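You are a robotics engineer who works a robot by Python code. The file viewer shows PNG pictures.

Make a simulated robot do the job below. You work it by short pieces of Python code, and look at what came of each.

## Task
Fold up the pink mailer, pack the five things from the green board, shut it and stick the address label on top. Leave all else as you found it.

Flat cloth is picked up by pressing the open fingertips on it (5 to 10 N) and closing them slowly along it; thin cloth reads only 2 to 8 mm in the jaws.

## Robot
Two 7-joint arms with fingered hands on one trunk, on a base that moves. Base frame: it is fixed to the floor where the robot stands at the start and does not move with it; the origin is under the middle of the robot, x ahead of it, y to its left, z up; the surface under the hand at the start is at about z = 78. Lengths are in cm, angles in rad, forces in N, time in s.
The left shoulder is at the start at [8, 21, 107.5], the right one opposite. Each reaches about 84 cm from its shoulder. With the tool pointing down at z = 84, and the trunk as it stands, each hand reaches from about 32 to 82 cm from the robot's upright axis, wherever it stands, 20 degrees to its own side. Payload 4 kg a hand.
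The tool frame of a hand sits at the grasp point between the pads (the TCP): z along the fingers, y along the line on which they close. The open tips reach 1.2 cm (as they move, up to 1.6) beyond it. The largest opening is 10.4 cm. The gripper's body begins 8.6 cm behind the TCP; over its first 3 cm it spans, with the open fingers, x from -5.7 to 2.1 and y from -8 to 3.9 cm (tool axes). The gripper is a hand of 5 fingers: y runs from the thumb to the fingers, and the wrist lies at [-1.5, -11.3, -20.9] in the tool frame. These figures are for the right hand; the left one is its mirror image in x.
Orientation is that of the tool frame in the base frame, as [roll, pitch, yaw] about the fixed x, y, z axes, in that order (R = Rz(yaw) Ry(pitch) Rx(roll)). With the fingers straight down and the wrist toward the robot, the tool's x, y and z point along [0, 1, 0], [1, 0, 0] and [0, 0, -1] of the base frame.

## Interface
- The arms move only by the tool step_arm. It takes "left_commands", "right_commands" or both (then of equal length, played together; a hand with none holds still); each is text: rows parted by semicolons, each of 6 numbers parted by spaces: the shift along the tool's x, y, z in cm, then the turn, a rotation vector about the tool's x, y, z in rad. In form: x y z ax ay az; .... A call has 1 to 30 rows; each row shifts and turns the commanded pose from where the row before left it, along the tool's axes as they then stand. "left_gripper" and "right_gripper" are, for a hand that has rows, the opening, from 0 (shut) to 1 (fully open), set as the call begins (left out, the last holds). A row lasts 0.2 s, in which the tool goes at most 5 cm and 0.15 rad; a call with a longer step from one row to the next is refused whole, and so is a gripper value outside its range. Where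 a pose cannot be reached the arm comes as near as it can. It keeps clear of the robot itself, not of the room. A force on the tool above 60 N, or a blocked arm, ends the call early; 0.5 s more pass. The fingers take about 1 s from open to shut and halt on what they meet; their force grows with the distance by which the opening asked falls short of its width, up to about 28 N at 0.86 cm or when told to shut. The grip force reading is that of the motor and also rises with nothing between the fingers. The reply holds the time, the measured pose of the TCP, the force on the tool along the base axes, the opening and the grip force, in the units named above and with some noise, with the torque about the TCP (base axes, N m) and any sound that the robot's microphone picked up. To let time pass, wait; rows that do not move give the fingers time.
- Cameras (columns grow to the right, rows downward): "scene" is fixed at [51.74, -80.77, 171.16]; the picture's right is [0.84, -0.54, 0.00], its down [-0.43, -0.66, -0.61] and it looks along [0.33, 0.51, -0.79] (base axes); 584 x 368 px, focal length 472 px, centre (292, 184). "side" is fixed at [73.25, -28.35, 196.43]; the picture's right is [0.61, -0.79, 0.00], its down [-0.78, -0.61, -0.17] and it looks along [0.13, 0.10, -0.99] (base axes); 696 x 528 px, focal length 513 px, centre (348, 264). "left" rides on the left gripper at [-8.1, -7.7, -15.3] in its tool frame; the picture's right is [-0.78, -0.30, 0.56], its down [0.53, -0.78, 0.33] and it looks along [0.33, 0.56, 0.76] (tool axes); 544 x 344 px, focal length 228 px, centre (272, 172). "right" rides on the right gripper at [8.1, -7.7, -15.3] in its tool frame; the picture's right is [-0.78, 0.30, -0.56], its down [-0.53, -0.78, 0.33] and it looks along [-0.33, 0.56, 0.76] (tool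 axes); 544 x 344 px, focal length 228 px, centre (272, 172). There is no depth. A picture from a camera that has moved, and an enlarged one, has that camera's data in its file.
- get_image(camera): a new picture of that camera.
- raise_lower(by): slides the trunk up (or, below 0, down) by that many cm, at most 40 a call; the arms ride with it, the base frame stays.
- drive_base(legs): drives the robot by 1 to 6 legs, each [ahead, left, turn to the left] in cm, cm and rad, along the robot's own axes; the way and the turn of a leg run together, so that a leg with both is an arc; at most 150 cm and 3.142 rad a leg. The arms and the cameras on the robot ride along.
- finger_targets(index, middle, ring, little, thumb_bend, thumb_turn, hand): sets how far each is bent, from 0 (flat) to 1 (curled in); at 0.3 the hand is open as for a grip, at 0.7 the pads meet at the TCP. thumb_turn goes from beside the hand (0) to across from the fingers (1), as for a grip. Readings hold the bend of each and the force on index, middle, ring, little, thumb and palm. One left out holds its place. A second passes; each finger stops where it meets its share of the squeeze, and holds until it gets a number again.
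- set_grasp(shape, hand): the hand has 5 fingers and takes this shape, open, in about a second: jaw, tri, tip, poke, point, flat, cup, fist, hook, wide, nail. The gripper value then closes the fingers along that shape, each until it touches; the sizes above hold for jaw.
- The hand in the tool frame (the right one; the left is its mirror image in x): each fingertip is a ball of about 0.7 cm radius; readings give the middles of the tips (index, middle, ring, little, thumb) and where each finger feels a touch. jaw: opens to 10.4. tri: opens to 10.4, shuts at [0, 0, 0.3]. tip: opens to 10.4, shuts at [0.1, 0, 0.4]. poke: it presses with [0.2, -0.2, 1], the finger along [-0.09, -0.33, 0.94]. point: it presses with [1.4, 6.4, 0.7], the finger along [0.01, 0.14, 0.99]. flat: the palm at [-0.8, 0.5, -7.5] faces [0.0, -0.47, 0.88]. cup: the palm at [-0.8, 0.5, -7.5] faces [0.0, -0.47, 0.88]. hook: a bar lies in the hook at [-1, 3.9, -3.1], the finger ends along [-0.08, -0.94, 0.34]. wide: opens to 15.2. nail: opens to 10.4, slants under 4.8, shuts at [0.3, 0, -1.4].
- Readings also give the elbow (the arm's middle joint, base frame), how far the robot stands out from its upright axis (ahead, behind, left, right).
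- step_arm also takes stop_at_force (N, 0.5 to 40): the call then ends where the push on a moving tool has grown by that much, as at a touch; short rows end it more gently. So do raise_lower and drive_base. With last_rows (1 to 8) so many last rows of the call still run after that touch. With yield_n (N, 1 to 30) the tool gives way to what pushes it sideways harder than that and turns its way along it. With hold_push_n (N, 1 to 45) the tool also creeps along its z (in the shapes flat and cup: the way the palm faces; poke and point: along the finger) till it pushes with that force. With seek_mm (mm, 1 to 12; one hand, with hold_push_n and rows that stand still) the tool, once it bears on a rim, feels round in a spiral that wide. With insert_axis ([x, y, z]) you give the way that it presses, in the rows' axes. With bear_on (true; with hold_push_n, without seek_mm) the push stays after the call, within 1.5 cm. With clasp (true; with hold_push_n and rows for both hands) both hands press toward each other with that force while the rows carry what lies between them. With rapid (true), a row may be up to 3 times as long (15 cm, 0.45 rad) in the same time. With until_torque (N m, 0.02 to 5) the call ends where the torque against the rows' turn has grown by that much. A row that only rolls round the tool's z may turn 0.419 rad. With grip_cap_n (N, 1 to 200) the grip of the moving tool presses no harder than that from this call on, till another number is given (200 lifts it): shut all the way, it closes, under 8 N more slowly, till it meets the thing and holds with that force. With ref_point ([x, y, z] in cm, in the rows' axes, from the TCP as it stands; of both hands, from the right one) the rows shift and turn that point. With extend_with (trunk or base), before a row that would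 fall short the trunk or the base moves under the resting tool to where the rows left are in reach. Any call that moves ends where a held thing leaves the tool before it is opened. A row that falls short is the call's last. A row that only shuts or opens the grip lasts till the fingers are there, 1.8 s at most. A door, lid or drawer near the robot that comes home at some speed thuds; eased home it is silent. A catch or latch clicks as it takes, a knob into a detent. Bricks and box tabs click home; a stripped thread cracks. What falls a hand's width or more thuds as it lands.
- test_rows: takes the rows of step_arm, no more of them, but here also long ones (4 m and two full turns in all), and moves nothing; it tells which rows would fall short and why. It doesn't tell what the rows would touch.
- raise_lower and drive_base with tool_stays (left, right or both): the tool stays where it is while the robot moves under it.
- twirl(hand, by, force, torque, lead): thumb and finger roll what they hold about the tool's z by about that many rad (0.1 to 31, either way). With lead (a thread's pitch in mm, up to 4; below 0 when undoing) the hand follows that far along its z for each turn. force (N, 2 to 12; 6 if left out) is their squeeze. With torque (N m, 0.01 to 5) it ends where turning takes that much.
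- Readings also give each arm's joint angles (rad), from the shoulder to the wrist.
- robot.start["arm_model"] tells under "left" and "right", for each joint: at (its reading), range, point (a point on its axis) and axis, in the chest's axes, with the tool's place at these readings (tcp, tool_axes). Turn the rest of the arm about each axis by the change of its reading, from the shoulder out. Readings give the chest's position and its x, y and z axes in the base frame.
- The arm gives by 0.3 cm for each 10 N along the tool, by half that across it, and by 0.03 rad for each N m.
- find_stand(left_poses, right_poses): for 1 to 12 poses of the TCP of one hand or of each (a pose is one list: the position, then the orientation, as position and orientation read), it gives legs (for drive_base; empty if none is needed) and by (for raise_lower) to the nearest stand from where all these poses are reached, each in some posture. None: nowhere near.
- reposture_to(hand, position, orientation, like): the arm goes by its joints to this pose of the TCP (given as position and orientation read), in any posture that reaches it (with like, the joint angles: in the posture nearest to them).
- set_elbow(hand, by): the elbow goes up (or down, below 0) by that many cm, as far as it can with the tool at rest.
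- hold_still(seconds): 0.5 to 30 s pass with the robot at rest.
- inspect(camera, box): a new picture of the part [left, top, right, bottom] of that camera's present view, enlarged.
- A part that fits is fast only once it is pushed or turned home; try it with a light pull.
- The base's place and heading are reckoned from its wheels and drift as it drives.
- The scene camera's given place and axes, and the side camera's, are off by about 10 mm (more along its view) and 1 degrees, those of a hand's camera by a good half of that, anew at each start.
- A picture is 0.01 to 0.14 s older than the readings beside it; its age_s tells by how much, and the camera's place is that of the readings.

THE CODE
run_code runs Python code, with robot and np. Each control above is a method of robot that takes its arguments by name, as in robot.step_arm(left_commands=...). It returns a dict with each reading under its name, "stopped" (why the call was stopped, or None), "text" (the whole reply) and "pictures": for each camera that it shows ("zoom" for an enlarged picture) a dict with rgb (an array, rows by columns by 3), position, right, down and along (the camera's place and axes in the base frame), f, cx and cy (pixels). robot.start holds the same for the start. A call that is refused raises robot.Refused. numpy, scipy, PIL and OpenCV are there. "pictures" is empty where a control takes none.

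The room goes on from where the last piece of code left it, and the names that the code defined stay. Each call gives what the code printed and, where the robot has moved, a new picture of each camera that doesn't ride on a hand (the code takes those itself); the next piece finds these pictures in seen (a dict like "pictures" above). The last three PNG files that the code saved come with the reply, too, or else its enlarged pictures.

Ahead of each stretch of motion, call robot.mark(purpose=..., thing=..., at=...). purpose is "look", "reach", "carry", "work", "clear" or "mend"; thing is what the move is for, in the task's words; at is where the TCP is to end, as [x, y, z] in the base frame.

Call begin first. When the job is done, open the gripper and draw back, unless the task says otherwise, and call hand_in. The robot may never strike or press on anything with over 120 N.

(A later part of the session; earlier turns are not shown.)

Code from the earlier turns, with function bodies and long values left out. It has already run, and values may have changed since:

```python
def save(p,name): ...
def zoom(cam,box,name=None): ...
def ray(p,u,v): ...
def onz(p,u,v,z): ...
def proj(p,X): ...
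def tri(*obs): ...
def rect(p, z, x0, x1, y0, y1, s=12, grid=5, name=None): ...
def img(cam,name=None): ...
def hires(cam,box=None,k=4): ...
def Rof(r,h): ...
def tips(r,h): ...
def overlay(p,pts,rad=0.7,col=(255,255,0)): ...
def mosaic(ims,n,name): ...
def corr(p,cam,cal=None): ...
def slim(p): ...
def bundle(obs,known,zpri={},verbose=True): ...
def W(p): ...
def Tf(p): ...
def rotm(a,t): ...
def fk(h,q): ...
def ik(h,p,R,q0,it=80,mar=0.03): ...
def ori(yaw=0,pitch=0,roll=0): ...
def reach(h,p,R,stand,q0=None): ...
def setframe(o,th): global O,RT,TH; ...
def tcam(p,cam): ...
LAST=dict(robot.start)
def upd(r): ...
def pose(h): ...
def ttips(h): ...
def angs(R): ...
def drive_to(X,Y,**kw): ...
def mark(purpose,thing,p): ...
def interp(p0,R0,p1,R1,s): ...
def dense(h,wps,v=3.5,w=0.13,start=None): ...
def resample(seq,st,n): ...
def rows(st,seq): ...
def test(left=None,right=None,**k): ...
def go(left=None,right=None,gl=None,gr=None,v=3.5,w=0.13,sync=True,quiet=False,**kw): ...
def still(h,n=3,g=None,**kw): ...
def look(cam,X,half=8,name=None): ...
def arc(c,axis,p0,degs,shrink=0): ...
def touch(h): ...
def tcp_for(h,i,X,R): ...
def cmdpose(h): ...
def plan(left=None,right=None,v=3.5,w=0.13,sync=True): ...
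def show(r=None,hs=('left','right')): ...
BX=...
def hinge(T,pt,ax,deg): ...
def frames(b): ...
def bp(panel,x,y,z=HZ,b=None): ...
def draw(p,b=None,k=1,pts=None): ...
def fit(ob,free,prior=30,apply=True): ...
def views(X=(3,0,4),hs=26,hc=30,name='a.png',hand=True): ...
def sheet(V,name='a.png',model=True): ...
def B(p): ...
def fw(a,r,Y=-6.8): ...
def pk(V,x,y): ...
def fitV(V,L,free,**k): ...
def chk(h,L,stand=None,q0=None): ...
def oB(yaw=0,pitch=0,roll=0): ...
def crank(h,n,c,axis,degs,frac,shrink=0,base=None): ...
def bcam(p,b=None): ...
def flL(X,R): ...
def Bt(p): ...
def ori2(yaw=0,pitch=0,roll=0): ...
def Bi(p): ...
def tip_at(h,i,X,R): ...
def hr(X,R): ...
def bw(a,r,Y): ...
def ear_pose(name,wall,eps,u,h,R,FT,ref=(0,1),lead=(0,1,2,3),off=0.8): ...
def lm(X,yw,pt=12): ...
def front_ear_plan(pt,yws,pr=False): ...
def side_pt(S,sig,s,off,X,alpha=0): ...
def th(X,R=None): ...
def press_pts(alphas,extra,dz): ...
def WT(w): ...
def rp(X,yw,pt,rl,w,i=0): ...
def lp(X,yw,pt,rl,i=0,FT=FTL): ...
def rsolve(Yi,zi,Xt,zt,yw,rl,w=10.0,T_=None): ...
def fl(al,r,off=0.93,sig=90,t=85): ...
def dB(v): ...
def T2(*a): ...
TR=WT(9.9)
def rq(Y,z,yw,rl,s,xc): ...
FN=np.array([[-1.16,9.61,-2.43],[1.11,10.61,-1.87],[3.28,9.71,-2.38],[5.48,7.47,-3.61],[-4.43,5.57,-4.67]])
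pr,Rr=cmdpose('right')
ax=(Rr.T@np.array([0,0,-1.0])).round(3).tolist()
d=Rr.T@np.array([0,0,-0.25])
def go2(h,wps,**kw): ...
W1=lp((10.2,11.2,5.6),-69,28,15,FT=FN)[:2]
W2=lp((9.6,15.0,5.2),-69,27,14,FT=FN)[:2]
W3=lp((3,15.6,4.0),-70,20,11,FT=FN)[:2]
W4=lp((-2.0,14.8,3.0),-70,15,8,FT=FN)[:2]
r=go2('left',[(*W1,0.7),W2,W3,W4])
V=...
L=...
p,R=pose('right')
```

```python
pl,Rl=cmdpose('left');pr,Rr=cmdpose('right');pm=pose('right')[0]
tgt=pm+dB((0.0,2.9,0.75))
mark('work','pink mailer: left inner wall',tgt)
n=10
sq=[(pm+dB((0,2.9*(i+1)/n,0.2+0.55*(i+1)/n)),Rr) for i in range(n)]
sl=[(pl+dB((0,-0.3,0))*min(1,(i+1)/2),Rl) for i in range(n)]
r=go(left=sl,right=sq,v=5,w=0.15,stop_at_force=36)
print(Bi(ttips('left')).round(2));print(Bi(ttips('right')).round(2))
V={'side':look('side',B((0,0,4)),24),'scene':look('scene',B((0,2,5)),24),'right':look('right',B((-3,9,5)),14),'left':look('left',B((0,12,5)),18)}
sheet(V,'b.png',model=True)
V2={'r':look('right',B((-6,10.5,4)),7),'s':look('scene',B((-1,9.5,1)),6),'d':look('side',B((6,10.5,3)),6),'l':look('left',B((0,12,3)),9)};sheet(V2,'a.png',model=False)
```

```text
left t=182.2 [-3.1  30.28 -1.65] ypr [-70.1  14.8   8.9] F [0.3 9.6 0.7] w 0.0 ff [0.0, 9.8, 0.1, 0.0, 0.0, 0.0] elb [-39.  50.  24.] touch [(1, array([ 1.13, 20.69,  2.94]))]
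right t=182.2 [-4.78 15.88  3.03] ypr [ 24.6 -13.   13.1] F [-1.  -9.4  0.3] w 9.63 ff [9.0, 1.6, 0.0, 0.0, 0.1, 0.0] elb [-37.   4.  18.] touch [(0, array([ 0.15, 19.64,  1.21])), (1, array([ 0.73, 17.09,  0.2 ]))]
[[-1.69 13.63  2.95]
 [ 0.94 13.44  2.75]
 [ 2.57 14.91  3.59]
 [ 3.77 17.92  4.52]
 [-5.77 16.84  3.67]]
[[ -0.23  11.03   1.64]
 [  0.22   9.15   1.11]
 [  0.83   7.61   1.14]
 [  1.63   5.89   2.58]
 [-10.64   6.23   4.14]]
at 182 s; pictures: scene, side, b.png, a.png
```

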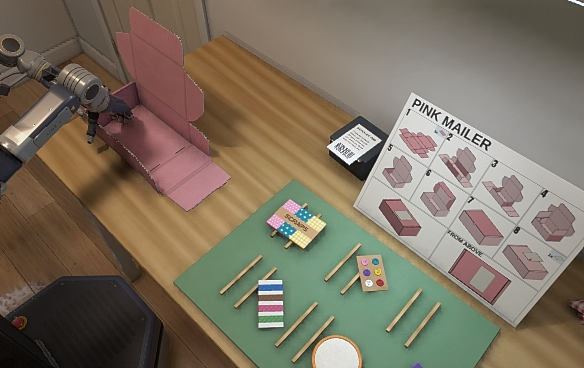

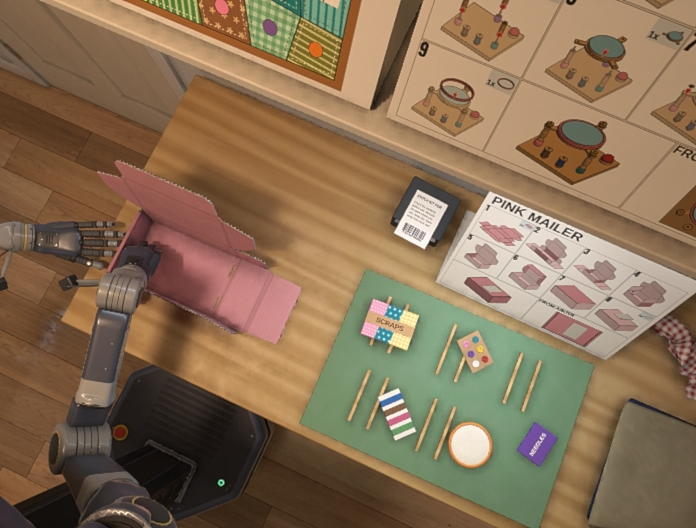

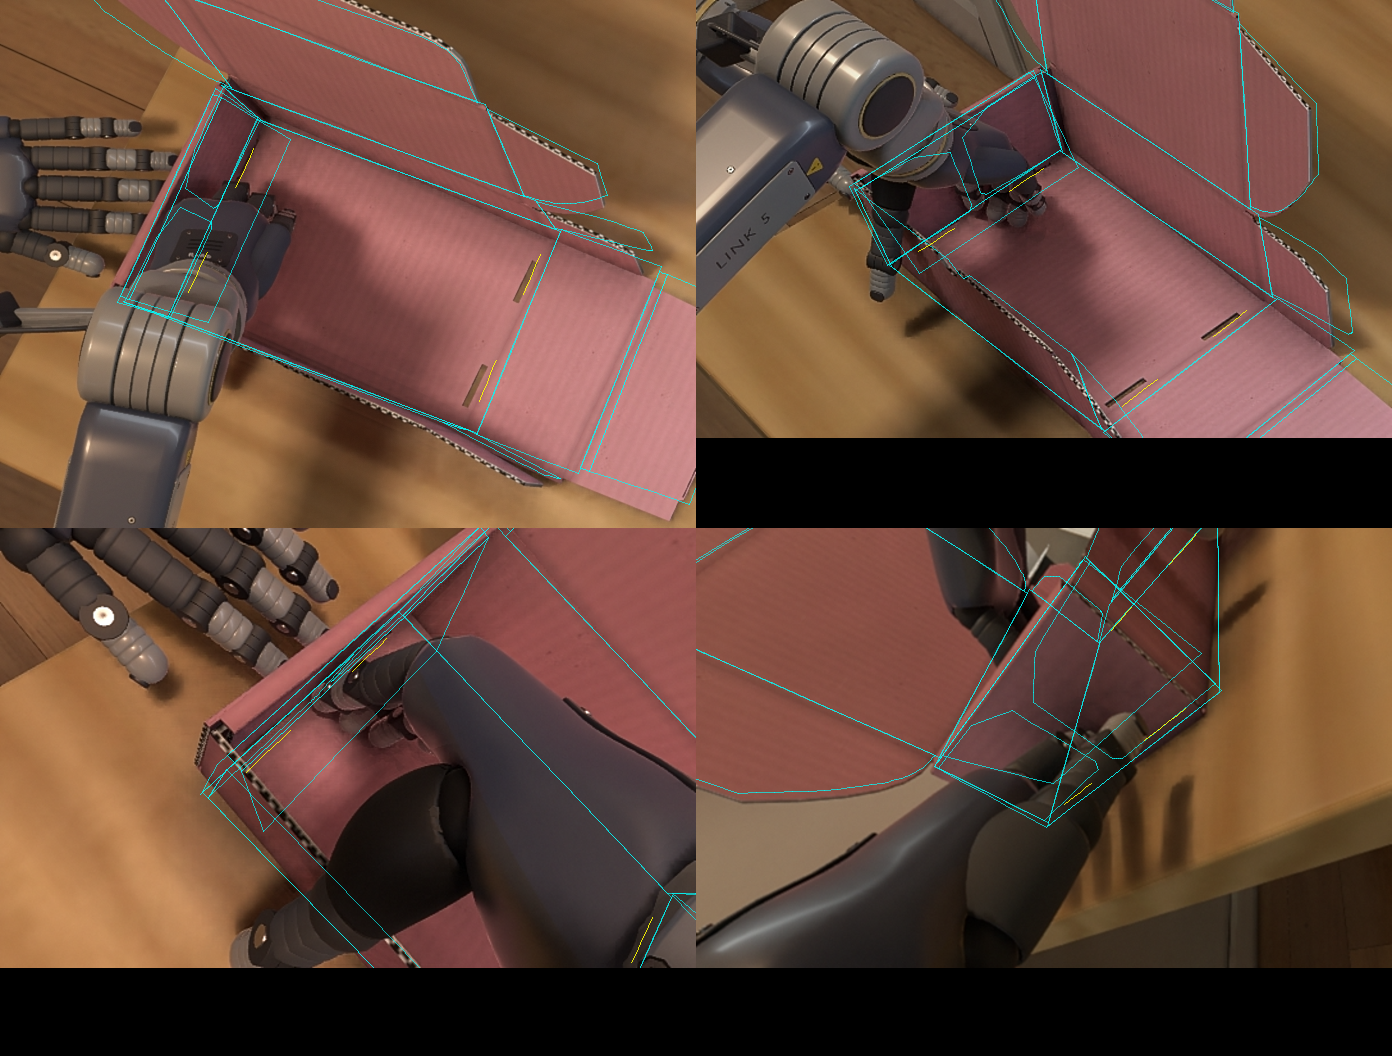

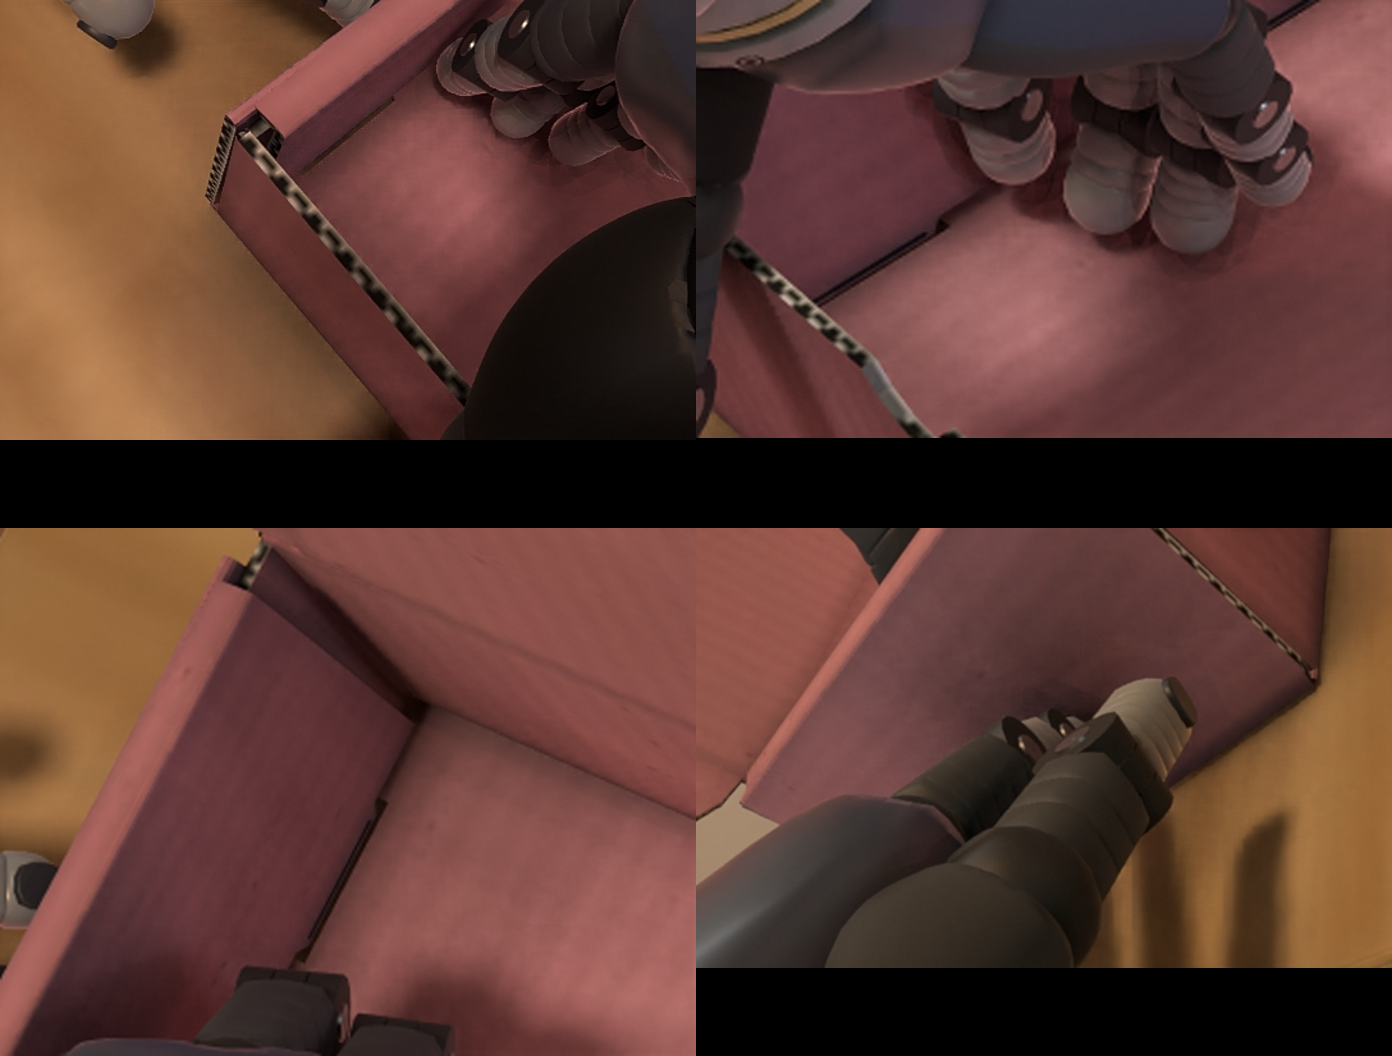

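```python
BX.update(tL=70,uL=110)
L=[(534,260,'base',5.6,-11.2,.25),(516,302,'base',2.5,-11.2,.25),(484,366,'base',-2.5,-11.2,.25),(466,406,'base',-5.6,-11.2,.25),
(1238,314,'base',5.6,-11.2,.25),(1203,338,'base',2.5,-11.2,.25),(1144,380,'base',-2.5,-11.2,.25),
(212,731,'front',-15.35,11.55),(1204,714,'base',-7.8,11.9),(933,771,'sL',7.82,19.65),(197,767,'base',-7.8,11.9),(204,726,'sL',-7.82,19.65),(221,84,'sL',7.82,19.65),(1067,579,'sL',-7.82,19.65),
(536,204,'back',15.45,-11.55),(1255,215,'back',15.45,-11.55)]
fitV(V,L,['x','y','yaw','aF','aB','sL'])
print(Bi(ttips('left')).round(2));print(Bi(ttips('right')).round(2))
p,R=pose('right')
print(Bi(p+np.array([[2.0,4.5,-4.5],[2.0,2.5,-6.5],[2.1,0,-9],[2.4,-3,-9],[2.1,-3,-12],[8.1,-7.7,-15.3]])@R.T).round(1))
for yw,pt,rl,X in((-80,26,8,(-1.5,10.9,9.0)),(-90,26,10,(-1.5,10.9,9.0)),(-80,26,8,(-3,10.9,9.0)),(-90,26,8,(3.5,10.9,9.0))):
    p,R,T_=lp(X,yw,pt,rl,i=1,FT=FN);chk('left',[(str((yw,pt,rl)),p,R)]);print(T_.round(1).tolist())
sheet(V,'b.png',model=True)
```

```text
{'x': 1.03, 'y': 8.59, 'yaw': 0.61, 'aF': 87.98, 'aB': 83.02, 'sL': 91.38} res(mm) [1.3 1.  0.5 1.3 0.4 0.7 0.4 1.9 2.2 1.1 1.  3.6 2.9 1.6 1.5 1.1]
[[-2.49 12.97  2.95]
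 [ 0.15 12.93  2.75]
 [ 1.69 14.5   3.59]
 [ 2.71 17.58  4.52]
 [-6.75 15.93  3.67]]
[[ -0.88  10.47   1.64]
 [ -0.32   8.61   1.11]
 [  0.38   7.1    1.14]
 [  1.28   5.44   2.58]
 [-10.99   5.06   4.14]]
[[ -1.1  10.4   6.7]
 [ -2.3   9.4   9.1]
 [ -3.8   8.2  12. ]
 [ -6.6   7.3  12.8]
 [ -5.6   6.7  15.6]
 [-10.9   9.9  21.1]]
left (-80, 26, 8) err 0.0 margin 0.49 elb [-36.  42.  15.] wr [-6. 47. 16.] [ 1.34  0.65 -1.23  1.31  1.71 -1.52 -1.71]
[[-3.9, 11.6, 8.7], [-1.5, 10.9, 9.0], [0.4, 12.3, 9.4], [2.1, 15.2, 9.8], [-7.9, 15.6, 8.5]]
left (-90, 26, 10) err 0.0 margin 0.43 elb [-32.  44.  18.] wr [-2. 48. 16.] [ 1.17  0.79 -1.23  1.12  1.84 -1.58 -1.87]
[[-3.7, 12.0, 8.7], [-1.5, 10.9, 9.0], [0.6, 11.9, 9.4], [2.8, 14.5, 9.9], [-7.0, 16.7, 8.3]]
left (-80, 26, 8) err 0.0 margin 0.45 elb [-37.  42.  15.] wr [-8. 47. 16.] [ 1.42  0.63 -1.27  1.36  1.7  -1.54 -1.7 ]
[[-5.4, 11.6, 8.7], [-3.0, 10.9, 9.0], [-1.1, 12.3, 9.4], [0.6, 15.2, 9.8], [-9.4, 15.6, 8.5]]
left (-90, 26, 8) err 0.0 margin 0.41 elb [-26.  43.  19.] wr [ 3. 48. 16.] [ 0.93  0.87 -1.08  0.86  1.84 -1.6  -1.9 ]
[[1.2, 12.0, 8.7], [3.5, 10.9, 9.0], [5.6, 11.9, 9.4], [7.8, 14.5, 9.8], [-2.0, 16.7, 8.5]]
at 182 s; pictures: b.png
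```

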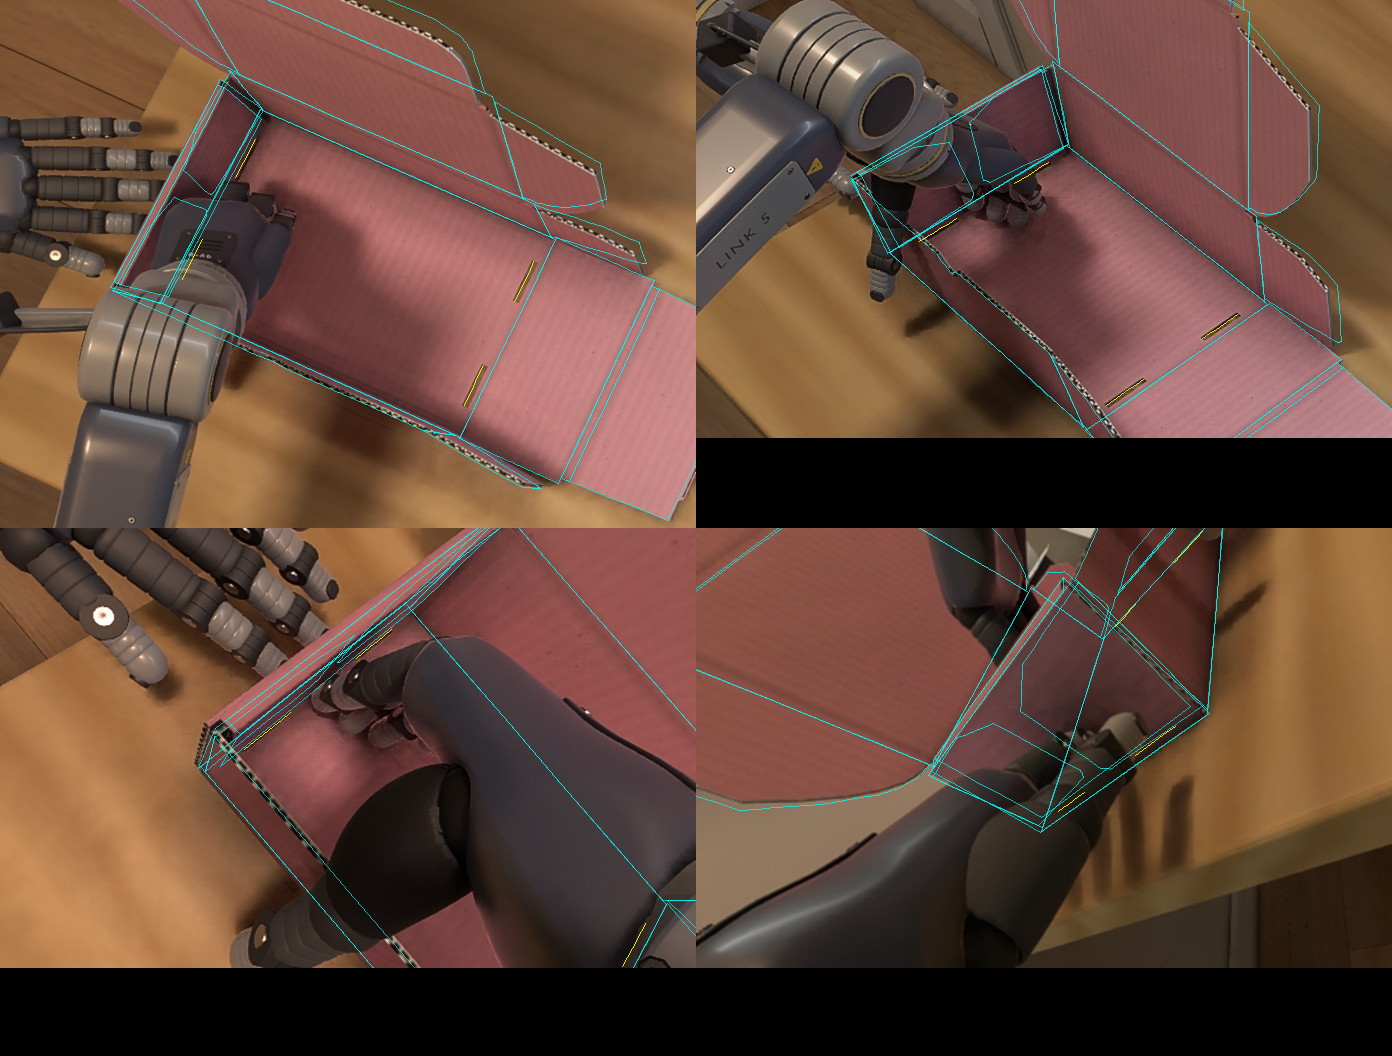

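```python
pr,Rr=cmdpose('right')
ax=(Rr.T@np.array([0,0,-1.0])).round(3).tolist()
mark('work','pink mailer: hold the floor',pr+[0,0,-0.3])
d=Rr.T@np.array([0,0,-0.15])
r=upd(robot.step_arm(right_commands='; '.join(['%.3f %.3f %.3f 0 0 0'%tuple(d)]*2+['0 0 0 0 0 0']*2),hold_push_n=16,insert_axis=ax,bear_on=True));show(r,['right'])
W1=lp((0.3,14.0,3.4),-70,16,8,i=1,FT=FN)[:2];W2=lp((1.2,14.0,8.6),-72,20,5,i=1,FT=FN)[:2];W3=lp((1.8,12.6,10.0),-73,22,3,i=1,FT=FN)[:2];W4=lp((2.0,11.0,9.5),-73,22,2,i=1,FT=FN)[:2]
mark('reach','pink mailer: top of the left wall',W4[0])
r=go2('left',[(*W1,1.2),W2,(*W3,2),(*W4,1.5)])
show(hs=['right'])
print(Bi(ttips('left')).round(2));print(Bi(ttips('right')).round(2))
V={'side':look('side',B((0,4,4)),18),'scene':look('scene',B((0,4,5)),20),'right':look('right',B((-3,9,5)),14),'left':look('left',B((0,12,5)),18)}
sheet(V,'b.png',model=True)
```

```text
right t=183.5 [-4.66 16.03  2.9 ] ypr [ 24.4 -11.1  12.7] F [-3.3 -8.7 14.4] w 9.48 ff [6.9, 11.2, 5.1, 0.0, 0.5, 0.0] elb [-38.   3.  18.] touch [(0, array([ 0.58, 19.68,  1.21])), (1, array([ 0.75, 17.05,  0.47])), (2, array([ 1.75, 15.81,  0.39])), (4, array([-6.85, 13.87,  7.98]))]
left t=185.6 [-0.94 27.66  3.64] ypr [-74.3  21.3   2.2] F [-0.4 -0.3  0.6] w 0.0 ff [0.0, 0.0, 0.0, 0.0, 0.0, 0.0] elb [-34.  50.  25.] touch None
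right t=185.6 [-4.62 16.48  2.76] ypr [ 25.1 -10.7  13.3] F [-2.3 -4.  15.3] w 9.39 ff [0.0, 14.6, 0.0, 0.0, 0.4, 0.0] elb [-38.   3.  18.] touch [(1, array([ 0.95, 17.68,  0.14])), (4, array([-6.68, 14.29,  7.7 ]))]
[[-0.92 11.01  9.38]
 [ 1.51 10.44  9.41]
 [ 3.43 12.05  9.5 ]
 [ 4.84 15.08  9.91]
 [-4.78 14.43  9.92]]
[[ -1.53  10.66   1.5 ]
 [ -0.1    9.24   1.04]
 [  0.68   7.91   1.03]
 [  1.47   6.1    2.51]
 [-10.84   5.6    3.64]]
at 186 s; pictures: scene, side, b.png
```

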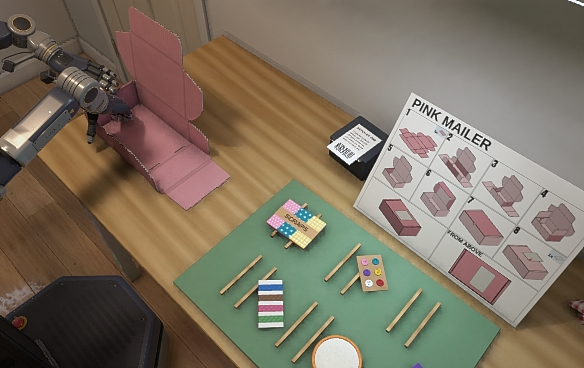

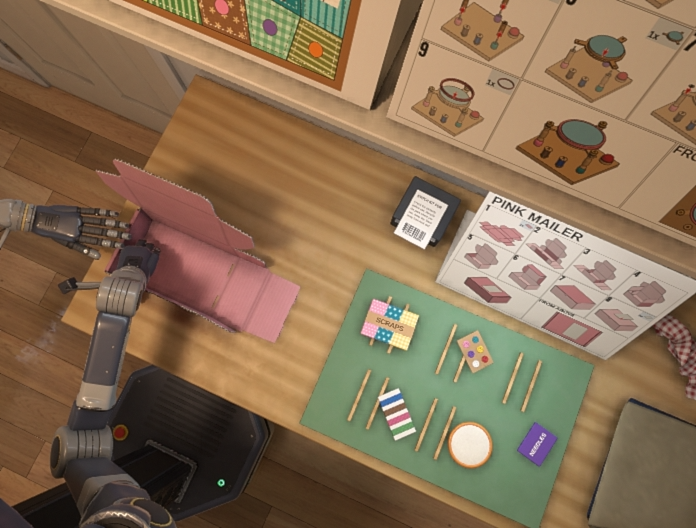

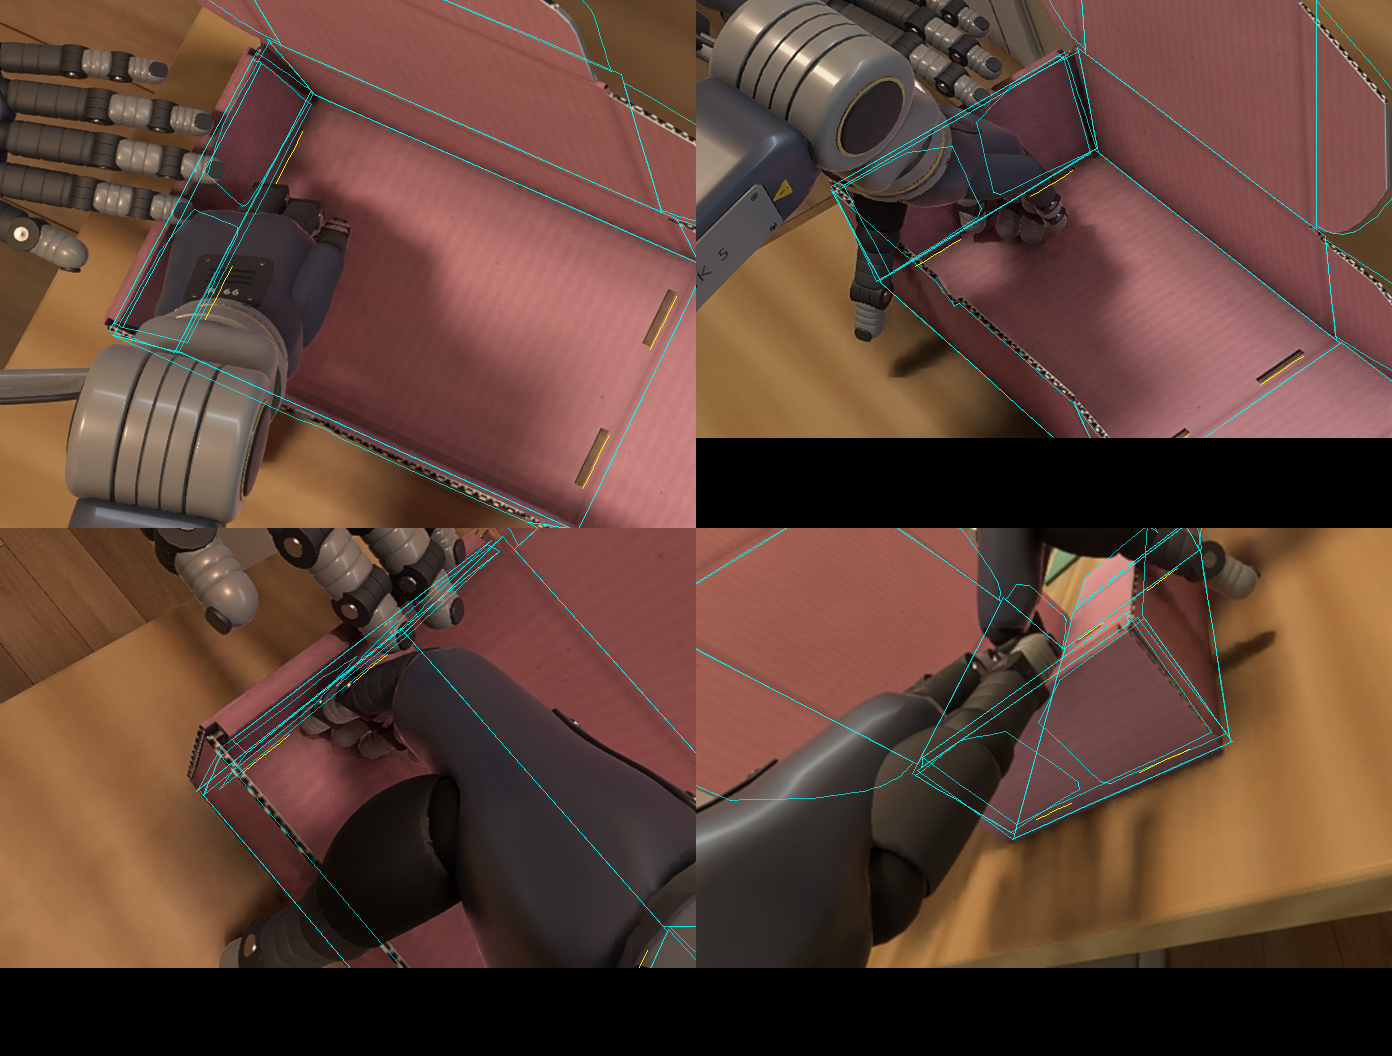

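```python
V2={'r':look('right',B((-4,11.3,0.5)),4),'s':look('scene',B((-3,11,0.5)),3.5),'d':look('side',B((4.5,11.3,0.5)),3),'s2':look('scene',B((4.5,11,0.5)),3.5)};sheet(V2,'a.png',model=False)
```

```text
at 186 s; pictures: a.png
```

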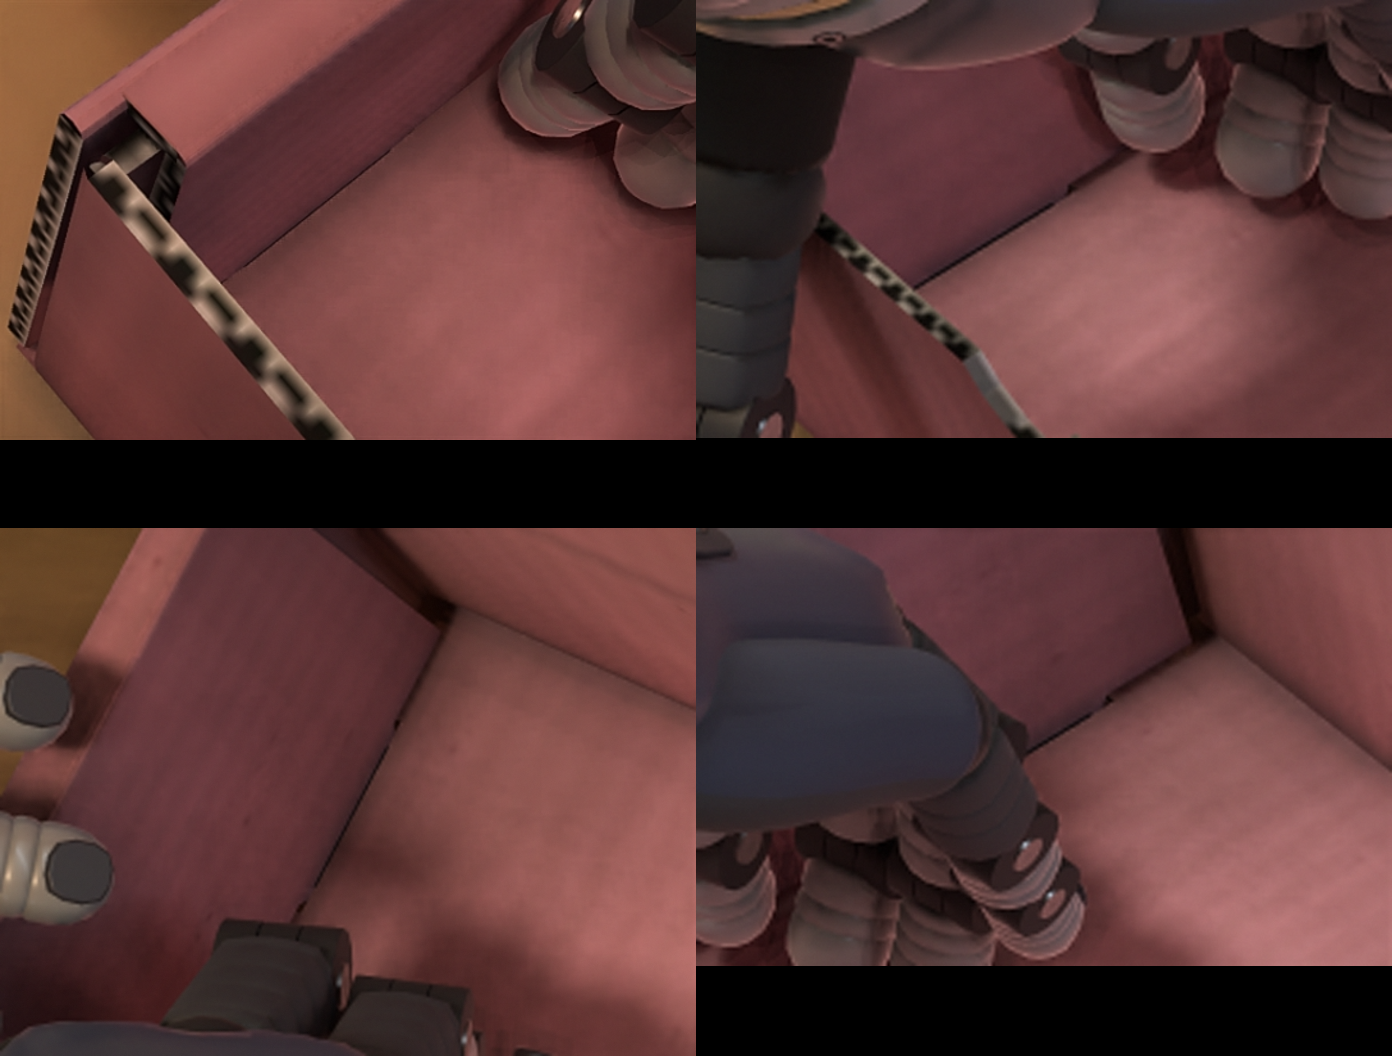

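```python
pl,Rl=cmdpose('left')
mark('work','pink mailer: top of the left wall',pl+[0,0,-1.2])
ax=(Rl.T@np.array([0,0,-1.0])).round(3).tolist();d=Rl.T@np.array([0,0,-0.3])
r=upd(robot.step_arm(left_commands='; '.join(['%.3f %.3f %.3f 0 0 0'%tuple(d)]*3+['0 0 0 0 0 0']*3),hold_push_n=20,insert_axis=ax,bear_on=True));show(r)
print(Bi(ttips('left')).round(2));print([None if t is None else Bi(t).round(2) for t in touch('left')])
V2={'r':look('right',B((-4,11.3,0.5)),4),'s':look('scene',B((-3,11,0.5)),3.5),'d':look('side',B((4.5,11.3,0.5)),3),'s2':look('scene',B((4.5,11,0.5)),3.5)};sheet(V2,'a.png',model=False)
```

```text
> heard: click, click
left t=187.7 [-0.77 27.48  1.69] ypr [-74.3  24.1   2.8] F [ 0.9  0.4 17.2] w 0.0 ff [6.1, 4.1, 7.4, 0.0, 0.1, 0.0] elb [-34.  49.  23.] touch [(0, array([-0.15, 20.27,  8.08])), (1, array([ 2.18, 20.4 ,  8.  ])), (2, array([ 4.56, 20.62,  8.01]))]
right t=187.7 [-4.58 16.23  2.86] ypr [ 24.9 -10.5  13.2] F [-1.7 -4.5 15.4] w 9.51 ff [0.0, 15.4, 0.1, 0.0, 0.0, 0.0] elb [-38.   3.  18.] touch [(1, array([ 0.98, 17.52,  0.25]))]
[[-0.82 10.92  8.26]
 [ 1.72 10.53  8.04]
 [ 3.47 12.04  8.46]
 [ 4.89 15.23  8.28]
 [-4.72 14.53  8.1 ]]
[array([-1.05, 11.69,  8.08]), array([ 1.28, 11.79,  8.  ]), array([ 3.67, 11.98,  8.01]), None, None]
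at 188 s; pictures: scene, side, a.png
```

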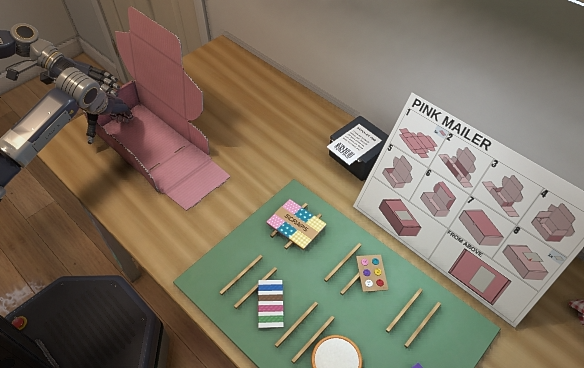

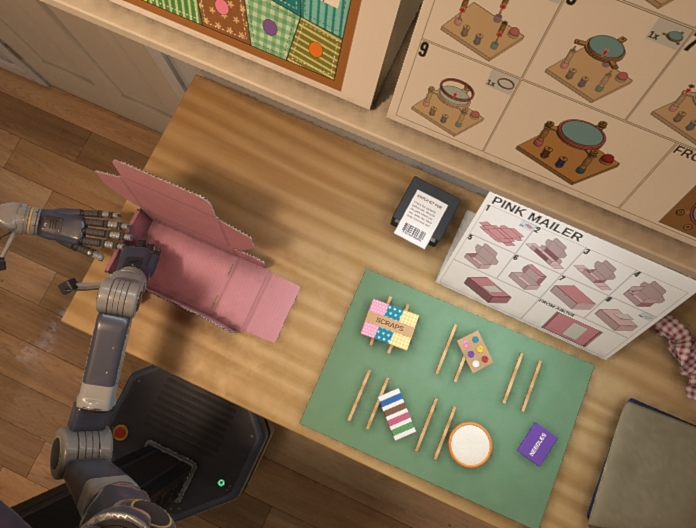

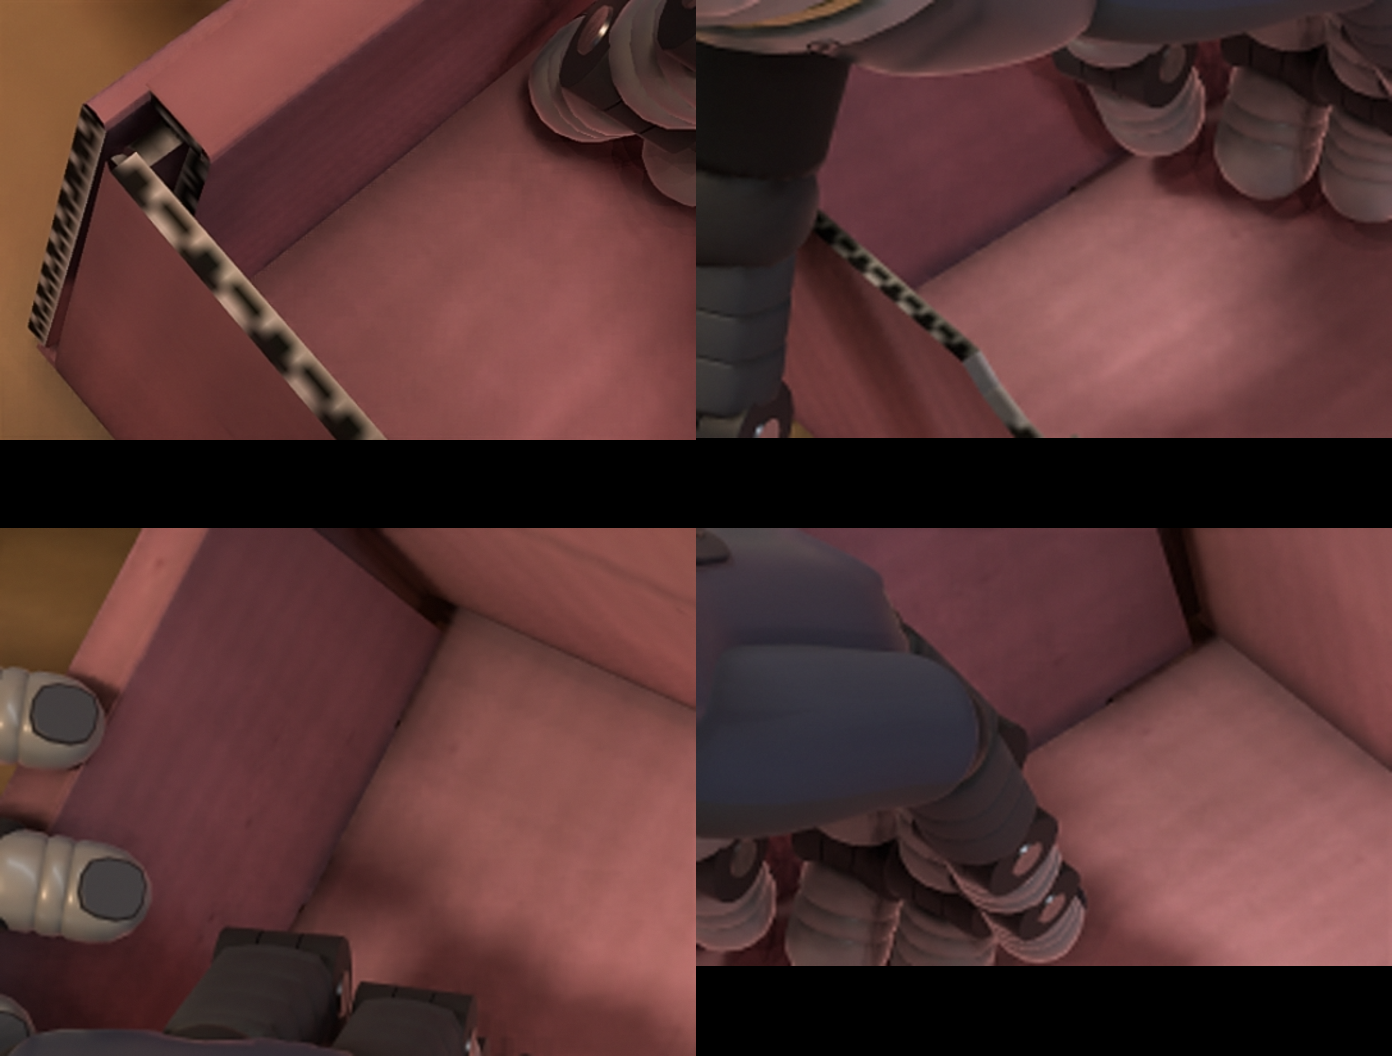

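```python
BX.update(y=BX['y']+0.25,tL=90,uL=90,sL=90)
pl,Rl=cmdpose('left');ax=(Rl.T@np.array([0,0,-1.0])).round(3).tolist()
mark('work','pink mailer: hold it down',pl)
r=upd(robot.step_arm(left_commands='0 0 0 0 0 0; 0 0 0 0 0 0',hold_push_n=27,insert_axis=ax,bear_on=True));show(r,['left'])
TW=np.array([[0.6,8.0,-0.8],[-1.1,8.2,-0.6],[-2.9,8.1,-1.0],[-4.5,7.2,-2.8],[0,-8.0,-1.0]])
def rt(X,yw,pt,rl,T_,i=4):
    R=ori2(BX['yaw']+yw,pt,rl);p=B(X)-R@T_[i];print(Bi(p+T_@R.T)[[0,2,4]].round(1).tolist());return p,R
pr,Rr=pose('right')
Q1=(pr+dB((0.3,-2.6,2.6)),Rr)
Q2=rt((-12.2,-1,10),14,4,8,TW)
Q3=rt((-11.2,-15.5,9.3),-3,14,8,TW)
Q4=rt((-10.8,-16.8,6.2),-5,16,8,TW)
test(right=[Q1,Q2,Q3,Q4])
mark('reach','pink mailer: right ears',Q4[0])
r=go2('right',[(*Q1,2.0),Q2,Q3,Q4],gr=0.96,v=4.5)
show(hs=['left'])
print(LAST['right_fingertips']);print(Bi(ttips('right')).round(2))
V={'side':look('side',B((0,-5,4)),26),'scene':look('scene',B((0,-5,5)),28),'right':look('right',B((0,-14,5)),20),'left':look('left',B((0,0,5)),22)}
sheet(V,'b.png',model=True)
```

```text
left t=188.7 [-0.94 27.26  1.68] ypr [-74.5  25.    3.2] F [ 1.8 -1.6 23.5] w 0.0 ff [9.2, 5.6, 9.4, 0.0, 0.0, 0.1] elb [-35.  49.  23.] touch [(0, array([-0.23, 20.21,  8.06])), (1, array([ 1.97, 20.3 ,  8.03])), (2, array([ 4.19, 20.63,  8.05]))]
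[[3.2, 3.3, 11.0], [4.1, -0.1, 10.7], [-12.2, -1.0, 10.0]]
[[4.4, -16.2, 13.0], [4.2, -19.7, 12.8], [-11.2, -15.5, 9.3]]
[[4.6, -18.1, 10.5], [4.3, -21.6, 10.2], [-10.8, -16.8, 6.2]]
every row is in reach
right fingertips at the last pose, as now bent (base frame): [[72.4, -1.5, 86.2], [73.0, -3.2, 86.1], [73.2, -4.8, 86.2], [72.8, -6.7, 87.8], [61.6, -3.5, 83.5]]
right t=191.6 [-1.39 -8.93  7.11] ypr [-5.8 14.4  7.5] F [ 0.8  0.1 -0.5] w 14.6 ff [0.1, 0.0, 0.1, 0.1, 0.0, 0.0] elb [-45.  -7.  12.] touch None
left t=191.6 [-0.83 27.36  1.66] ypr [-74.6  25.8   3.2] F [ 0.2 -0.5 27.3] w 0.0 ff [11.9, 2.3, 12.9, 0.0, 0.1, 0.0] elb [-35.  49.  22.] touch [(0, array([-0.36, 20.49,  7.95])), (1, array([ 2.07, 20.56,  7.92])), (2, array([ 4.28, 20.79,  7.83]))]
[[0.59, 7.9, -1.02], [-1.1, 8.01, -1.09], [-2.69, 8.07, -1.47], [-4.5, 7.51, -3.47], [0.02, -8.13, -1.24]]
[[  4.78 -18.12  10.12]
 [  4.73 -19.81  10.  ]
 [  4.57 -21.43  10.18]
 [  3.37 -23.36  11.74]
 [-10.76 -16.98   6.29]]
at 192 s; pictures: scene, side, b.png
```

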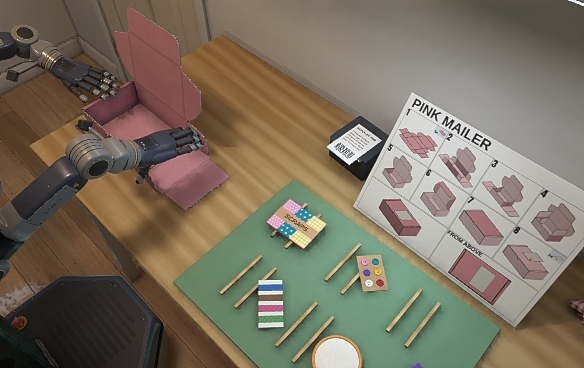

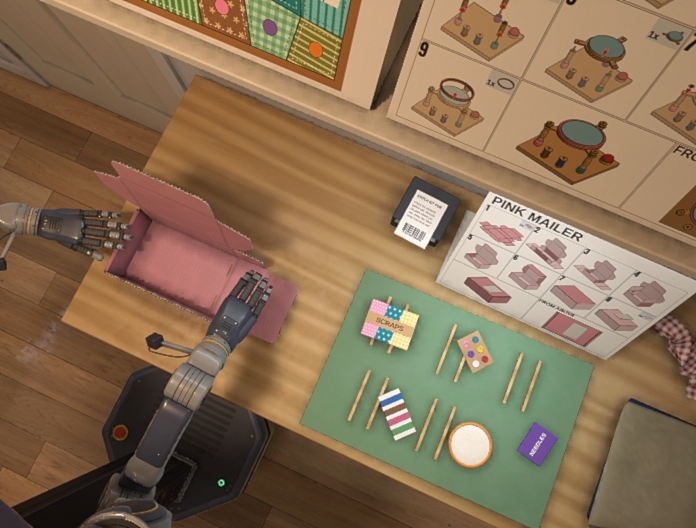

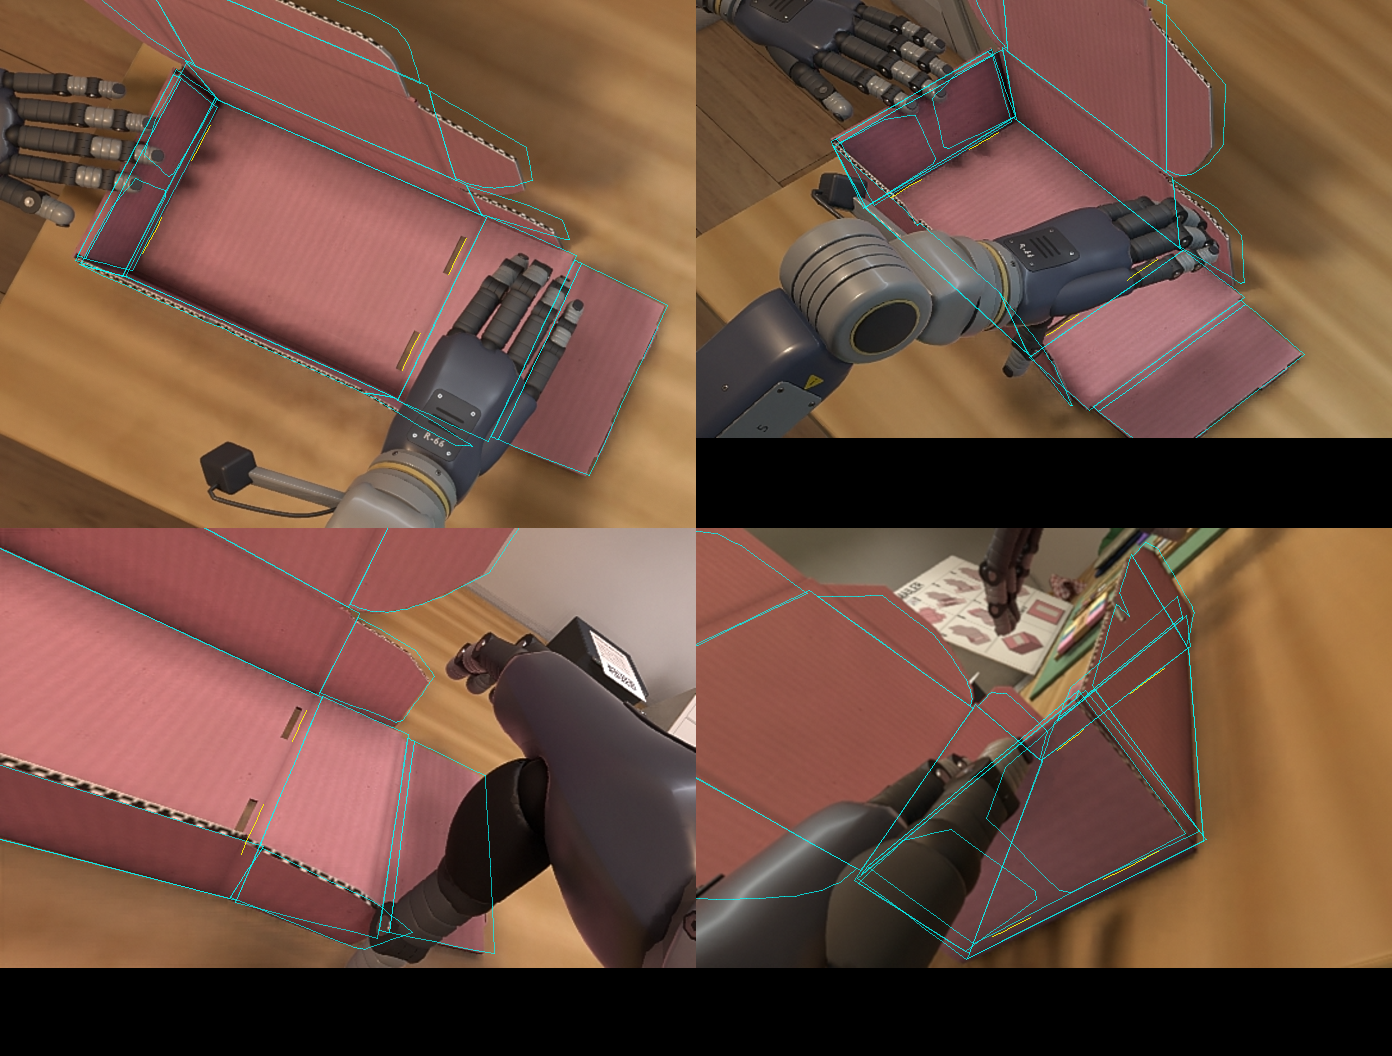

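```python
L=[(462,236,'base',5.6,-11.2,.25),(446,273,'base',2.5,-11.2,.25),(416,331,'base',-2.5,-11.2,.25),(399,368,'base',-5.6,-11.2,.25),(298,708,'base',5.6,-11.2,.25),(286,739,'base',2.5,-11.2,.25),(253,800,'base',-2.5,-11.2,.25),
(667,304,'uR',7.08,-27.74,.25),(589,474,'uR',-7.08,-27.74,.25),(1301,353,'uR',7.08,-27.74,.25),(1200,842,'base',-7.8,11.9),(77,255,'sL',-7.82,19.65),(832,142,'sL',-7.82,19.65),(465,189,'back',15.45,-11.55),(1172,186,'back',15.45,-11.55)]
fitV(V,L,['x','y','yaw','aB'])
TW=np.array(LAST['right_fingertips']);TC=WT(5.3)
S1=rt((-8.6,-16.6,5.8),-6,14,6,TW);S2=rt((-6.2,-15.6,5.6),-9,11,5,TW);S3=rt((-5.3,-15.1,5.5),-9,7,4,TW);S4=rt((-5.4,-15.0,5.3),-8,0,3,TW)
S5=rt((-3.5,-14.5,5.0),-5,0,0,TC);S6=rt((-3.35,-7.7,4.9),-5,0,0,TC)
test(right=[S1,S2,S3,S4,S5,S6])
mark('work','pink mailer: right ears',S6[0])
r=go(right=[S1,S2,S3,S4],v=2.0)
print(Bi(ttips('right')).round(2))
V={'side':look('side',B((0,-12,4)),18),'scene':look('scene',B((0,-12,5)),20),'right':tcam(img('right'),'right')}
sheet(V,'b.png',model=False)
```

```text
{'x': 1.16, 'y': 9.09, 'yaw': 0.26, 'aB': 85.71} res(mm) [1.7 0.7 1.1 0.3 4.3 2.3 4.1 1.8 2.8 1.2 2.1 3.1 2.6 2.9 7.5]
[[6.9, -18.0, 9.5], [6.7, -21.3, 9.6], [-8.6, -16.6, 5.8]]
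[[9.4, -17.8, 8.5], [9.0, -21.0, 8.7], [-6.2, -15.6, 5.6]]
[[10.5, -17.2, 7.3], [10.1, -20.4, 7.5], [-5.3, -15.1, 5.5]]
[[10.6, -16.7, 5.1], [10.3, -19.9, 5.4], [-5.4, -15.0, 5.3]]
[[3.3, -14.5, 4.9], [3.1, -17.8, 5.2], [-3.5, -14.5, 5.0]]
[[3.5, -7.7, 4.8], [3.3, -11.0, 5.1], [-3.4, -7.7, 4.9]]
every row is in reach
right fingertips at the last pose, as now bent (base frame): [[75.2, 9.3, 84.3], [75.6, 7.6, 84.3], [75.8, 6.0, 84.6], [75.6, 4.2, 86.7], [59.5, 6.4, 84.5]]
right t=194.0 [ 4.01 -7.07  4.16] ypr [-7.5 -0.3  3.3] F [-0.7 -1.   1.1] w 14.59 ff [0.0, 0.0, 0.0, 0.1, 0.7, 0.1] elb [-35.   0.  16.] touch [(4, array([-1.8 , -5.83,  6.83]))]
[[ 10.67 -16.72   5.18]
 [ 10.55 -18.41   5.15]
 [ 10.4  -20.01   5.44]
 [  9.59 -21.84   7.33]
 [ -5.29 -15.13   5.44]]
at 194 s; pictures: scene, side, b.png
```

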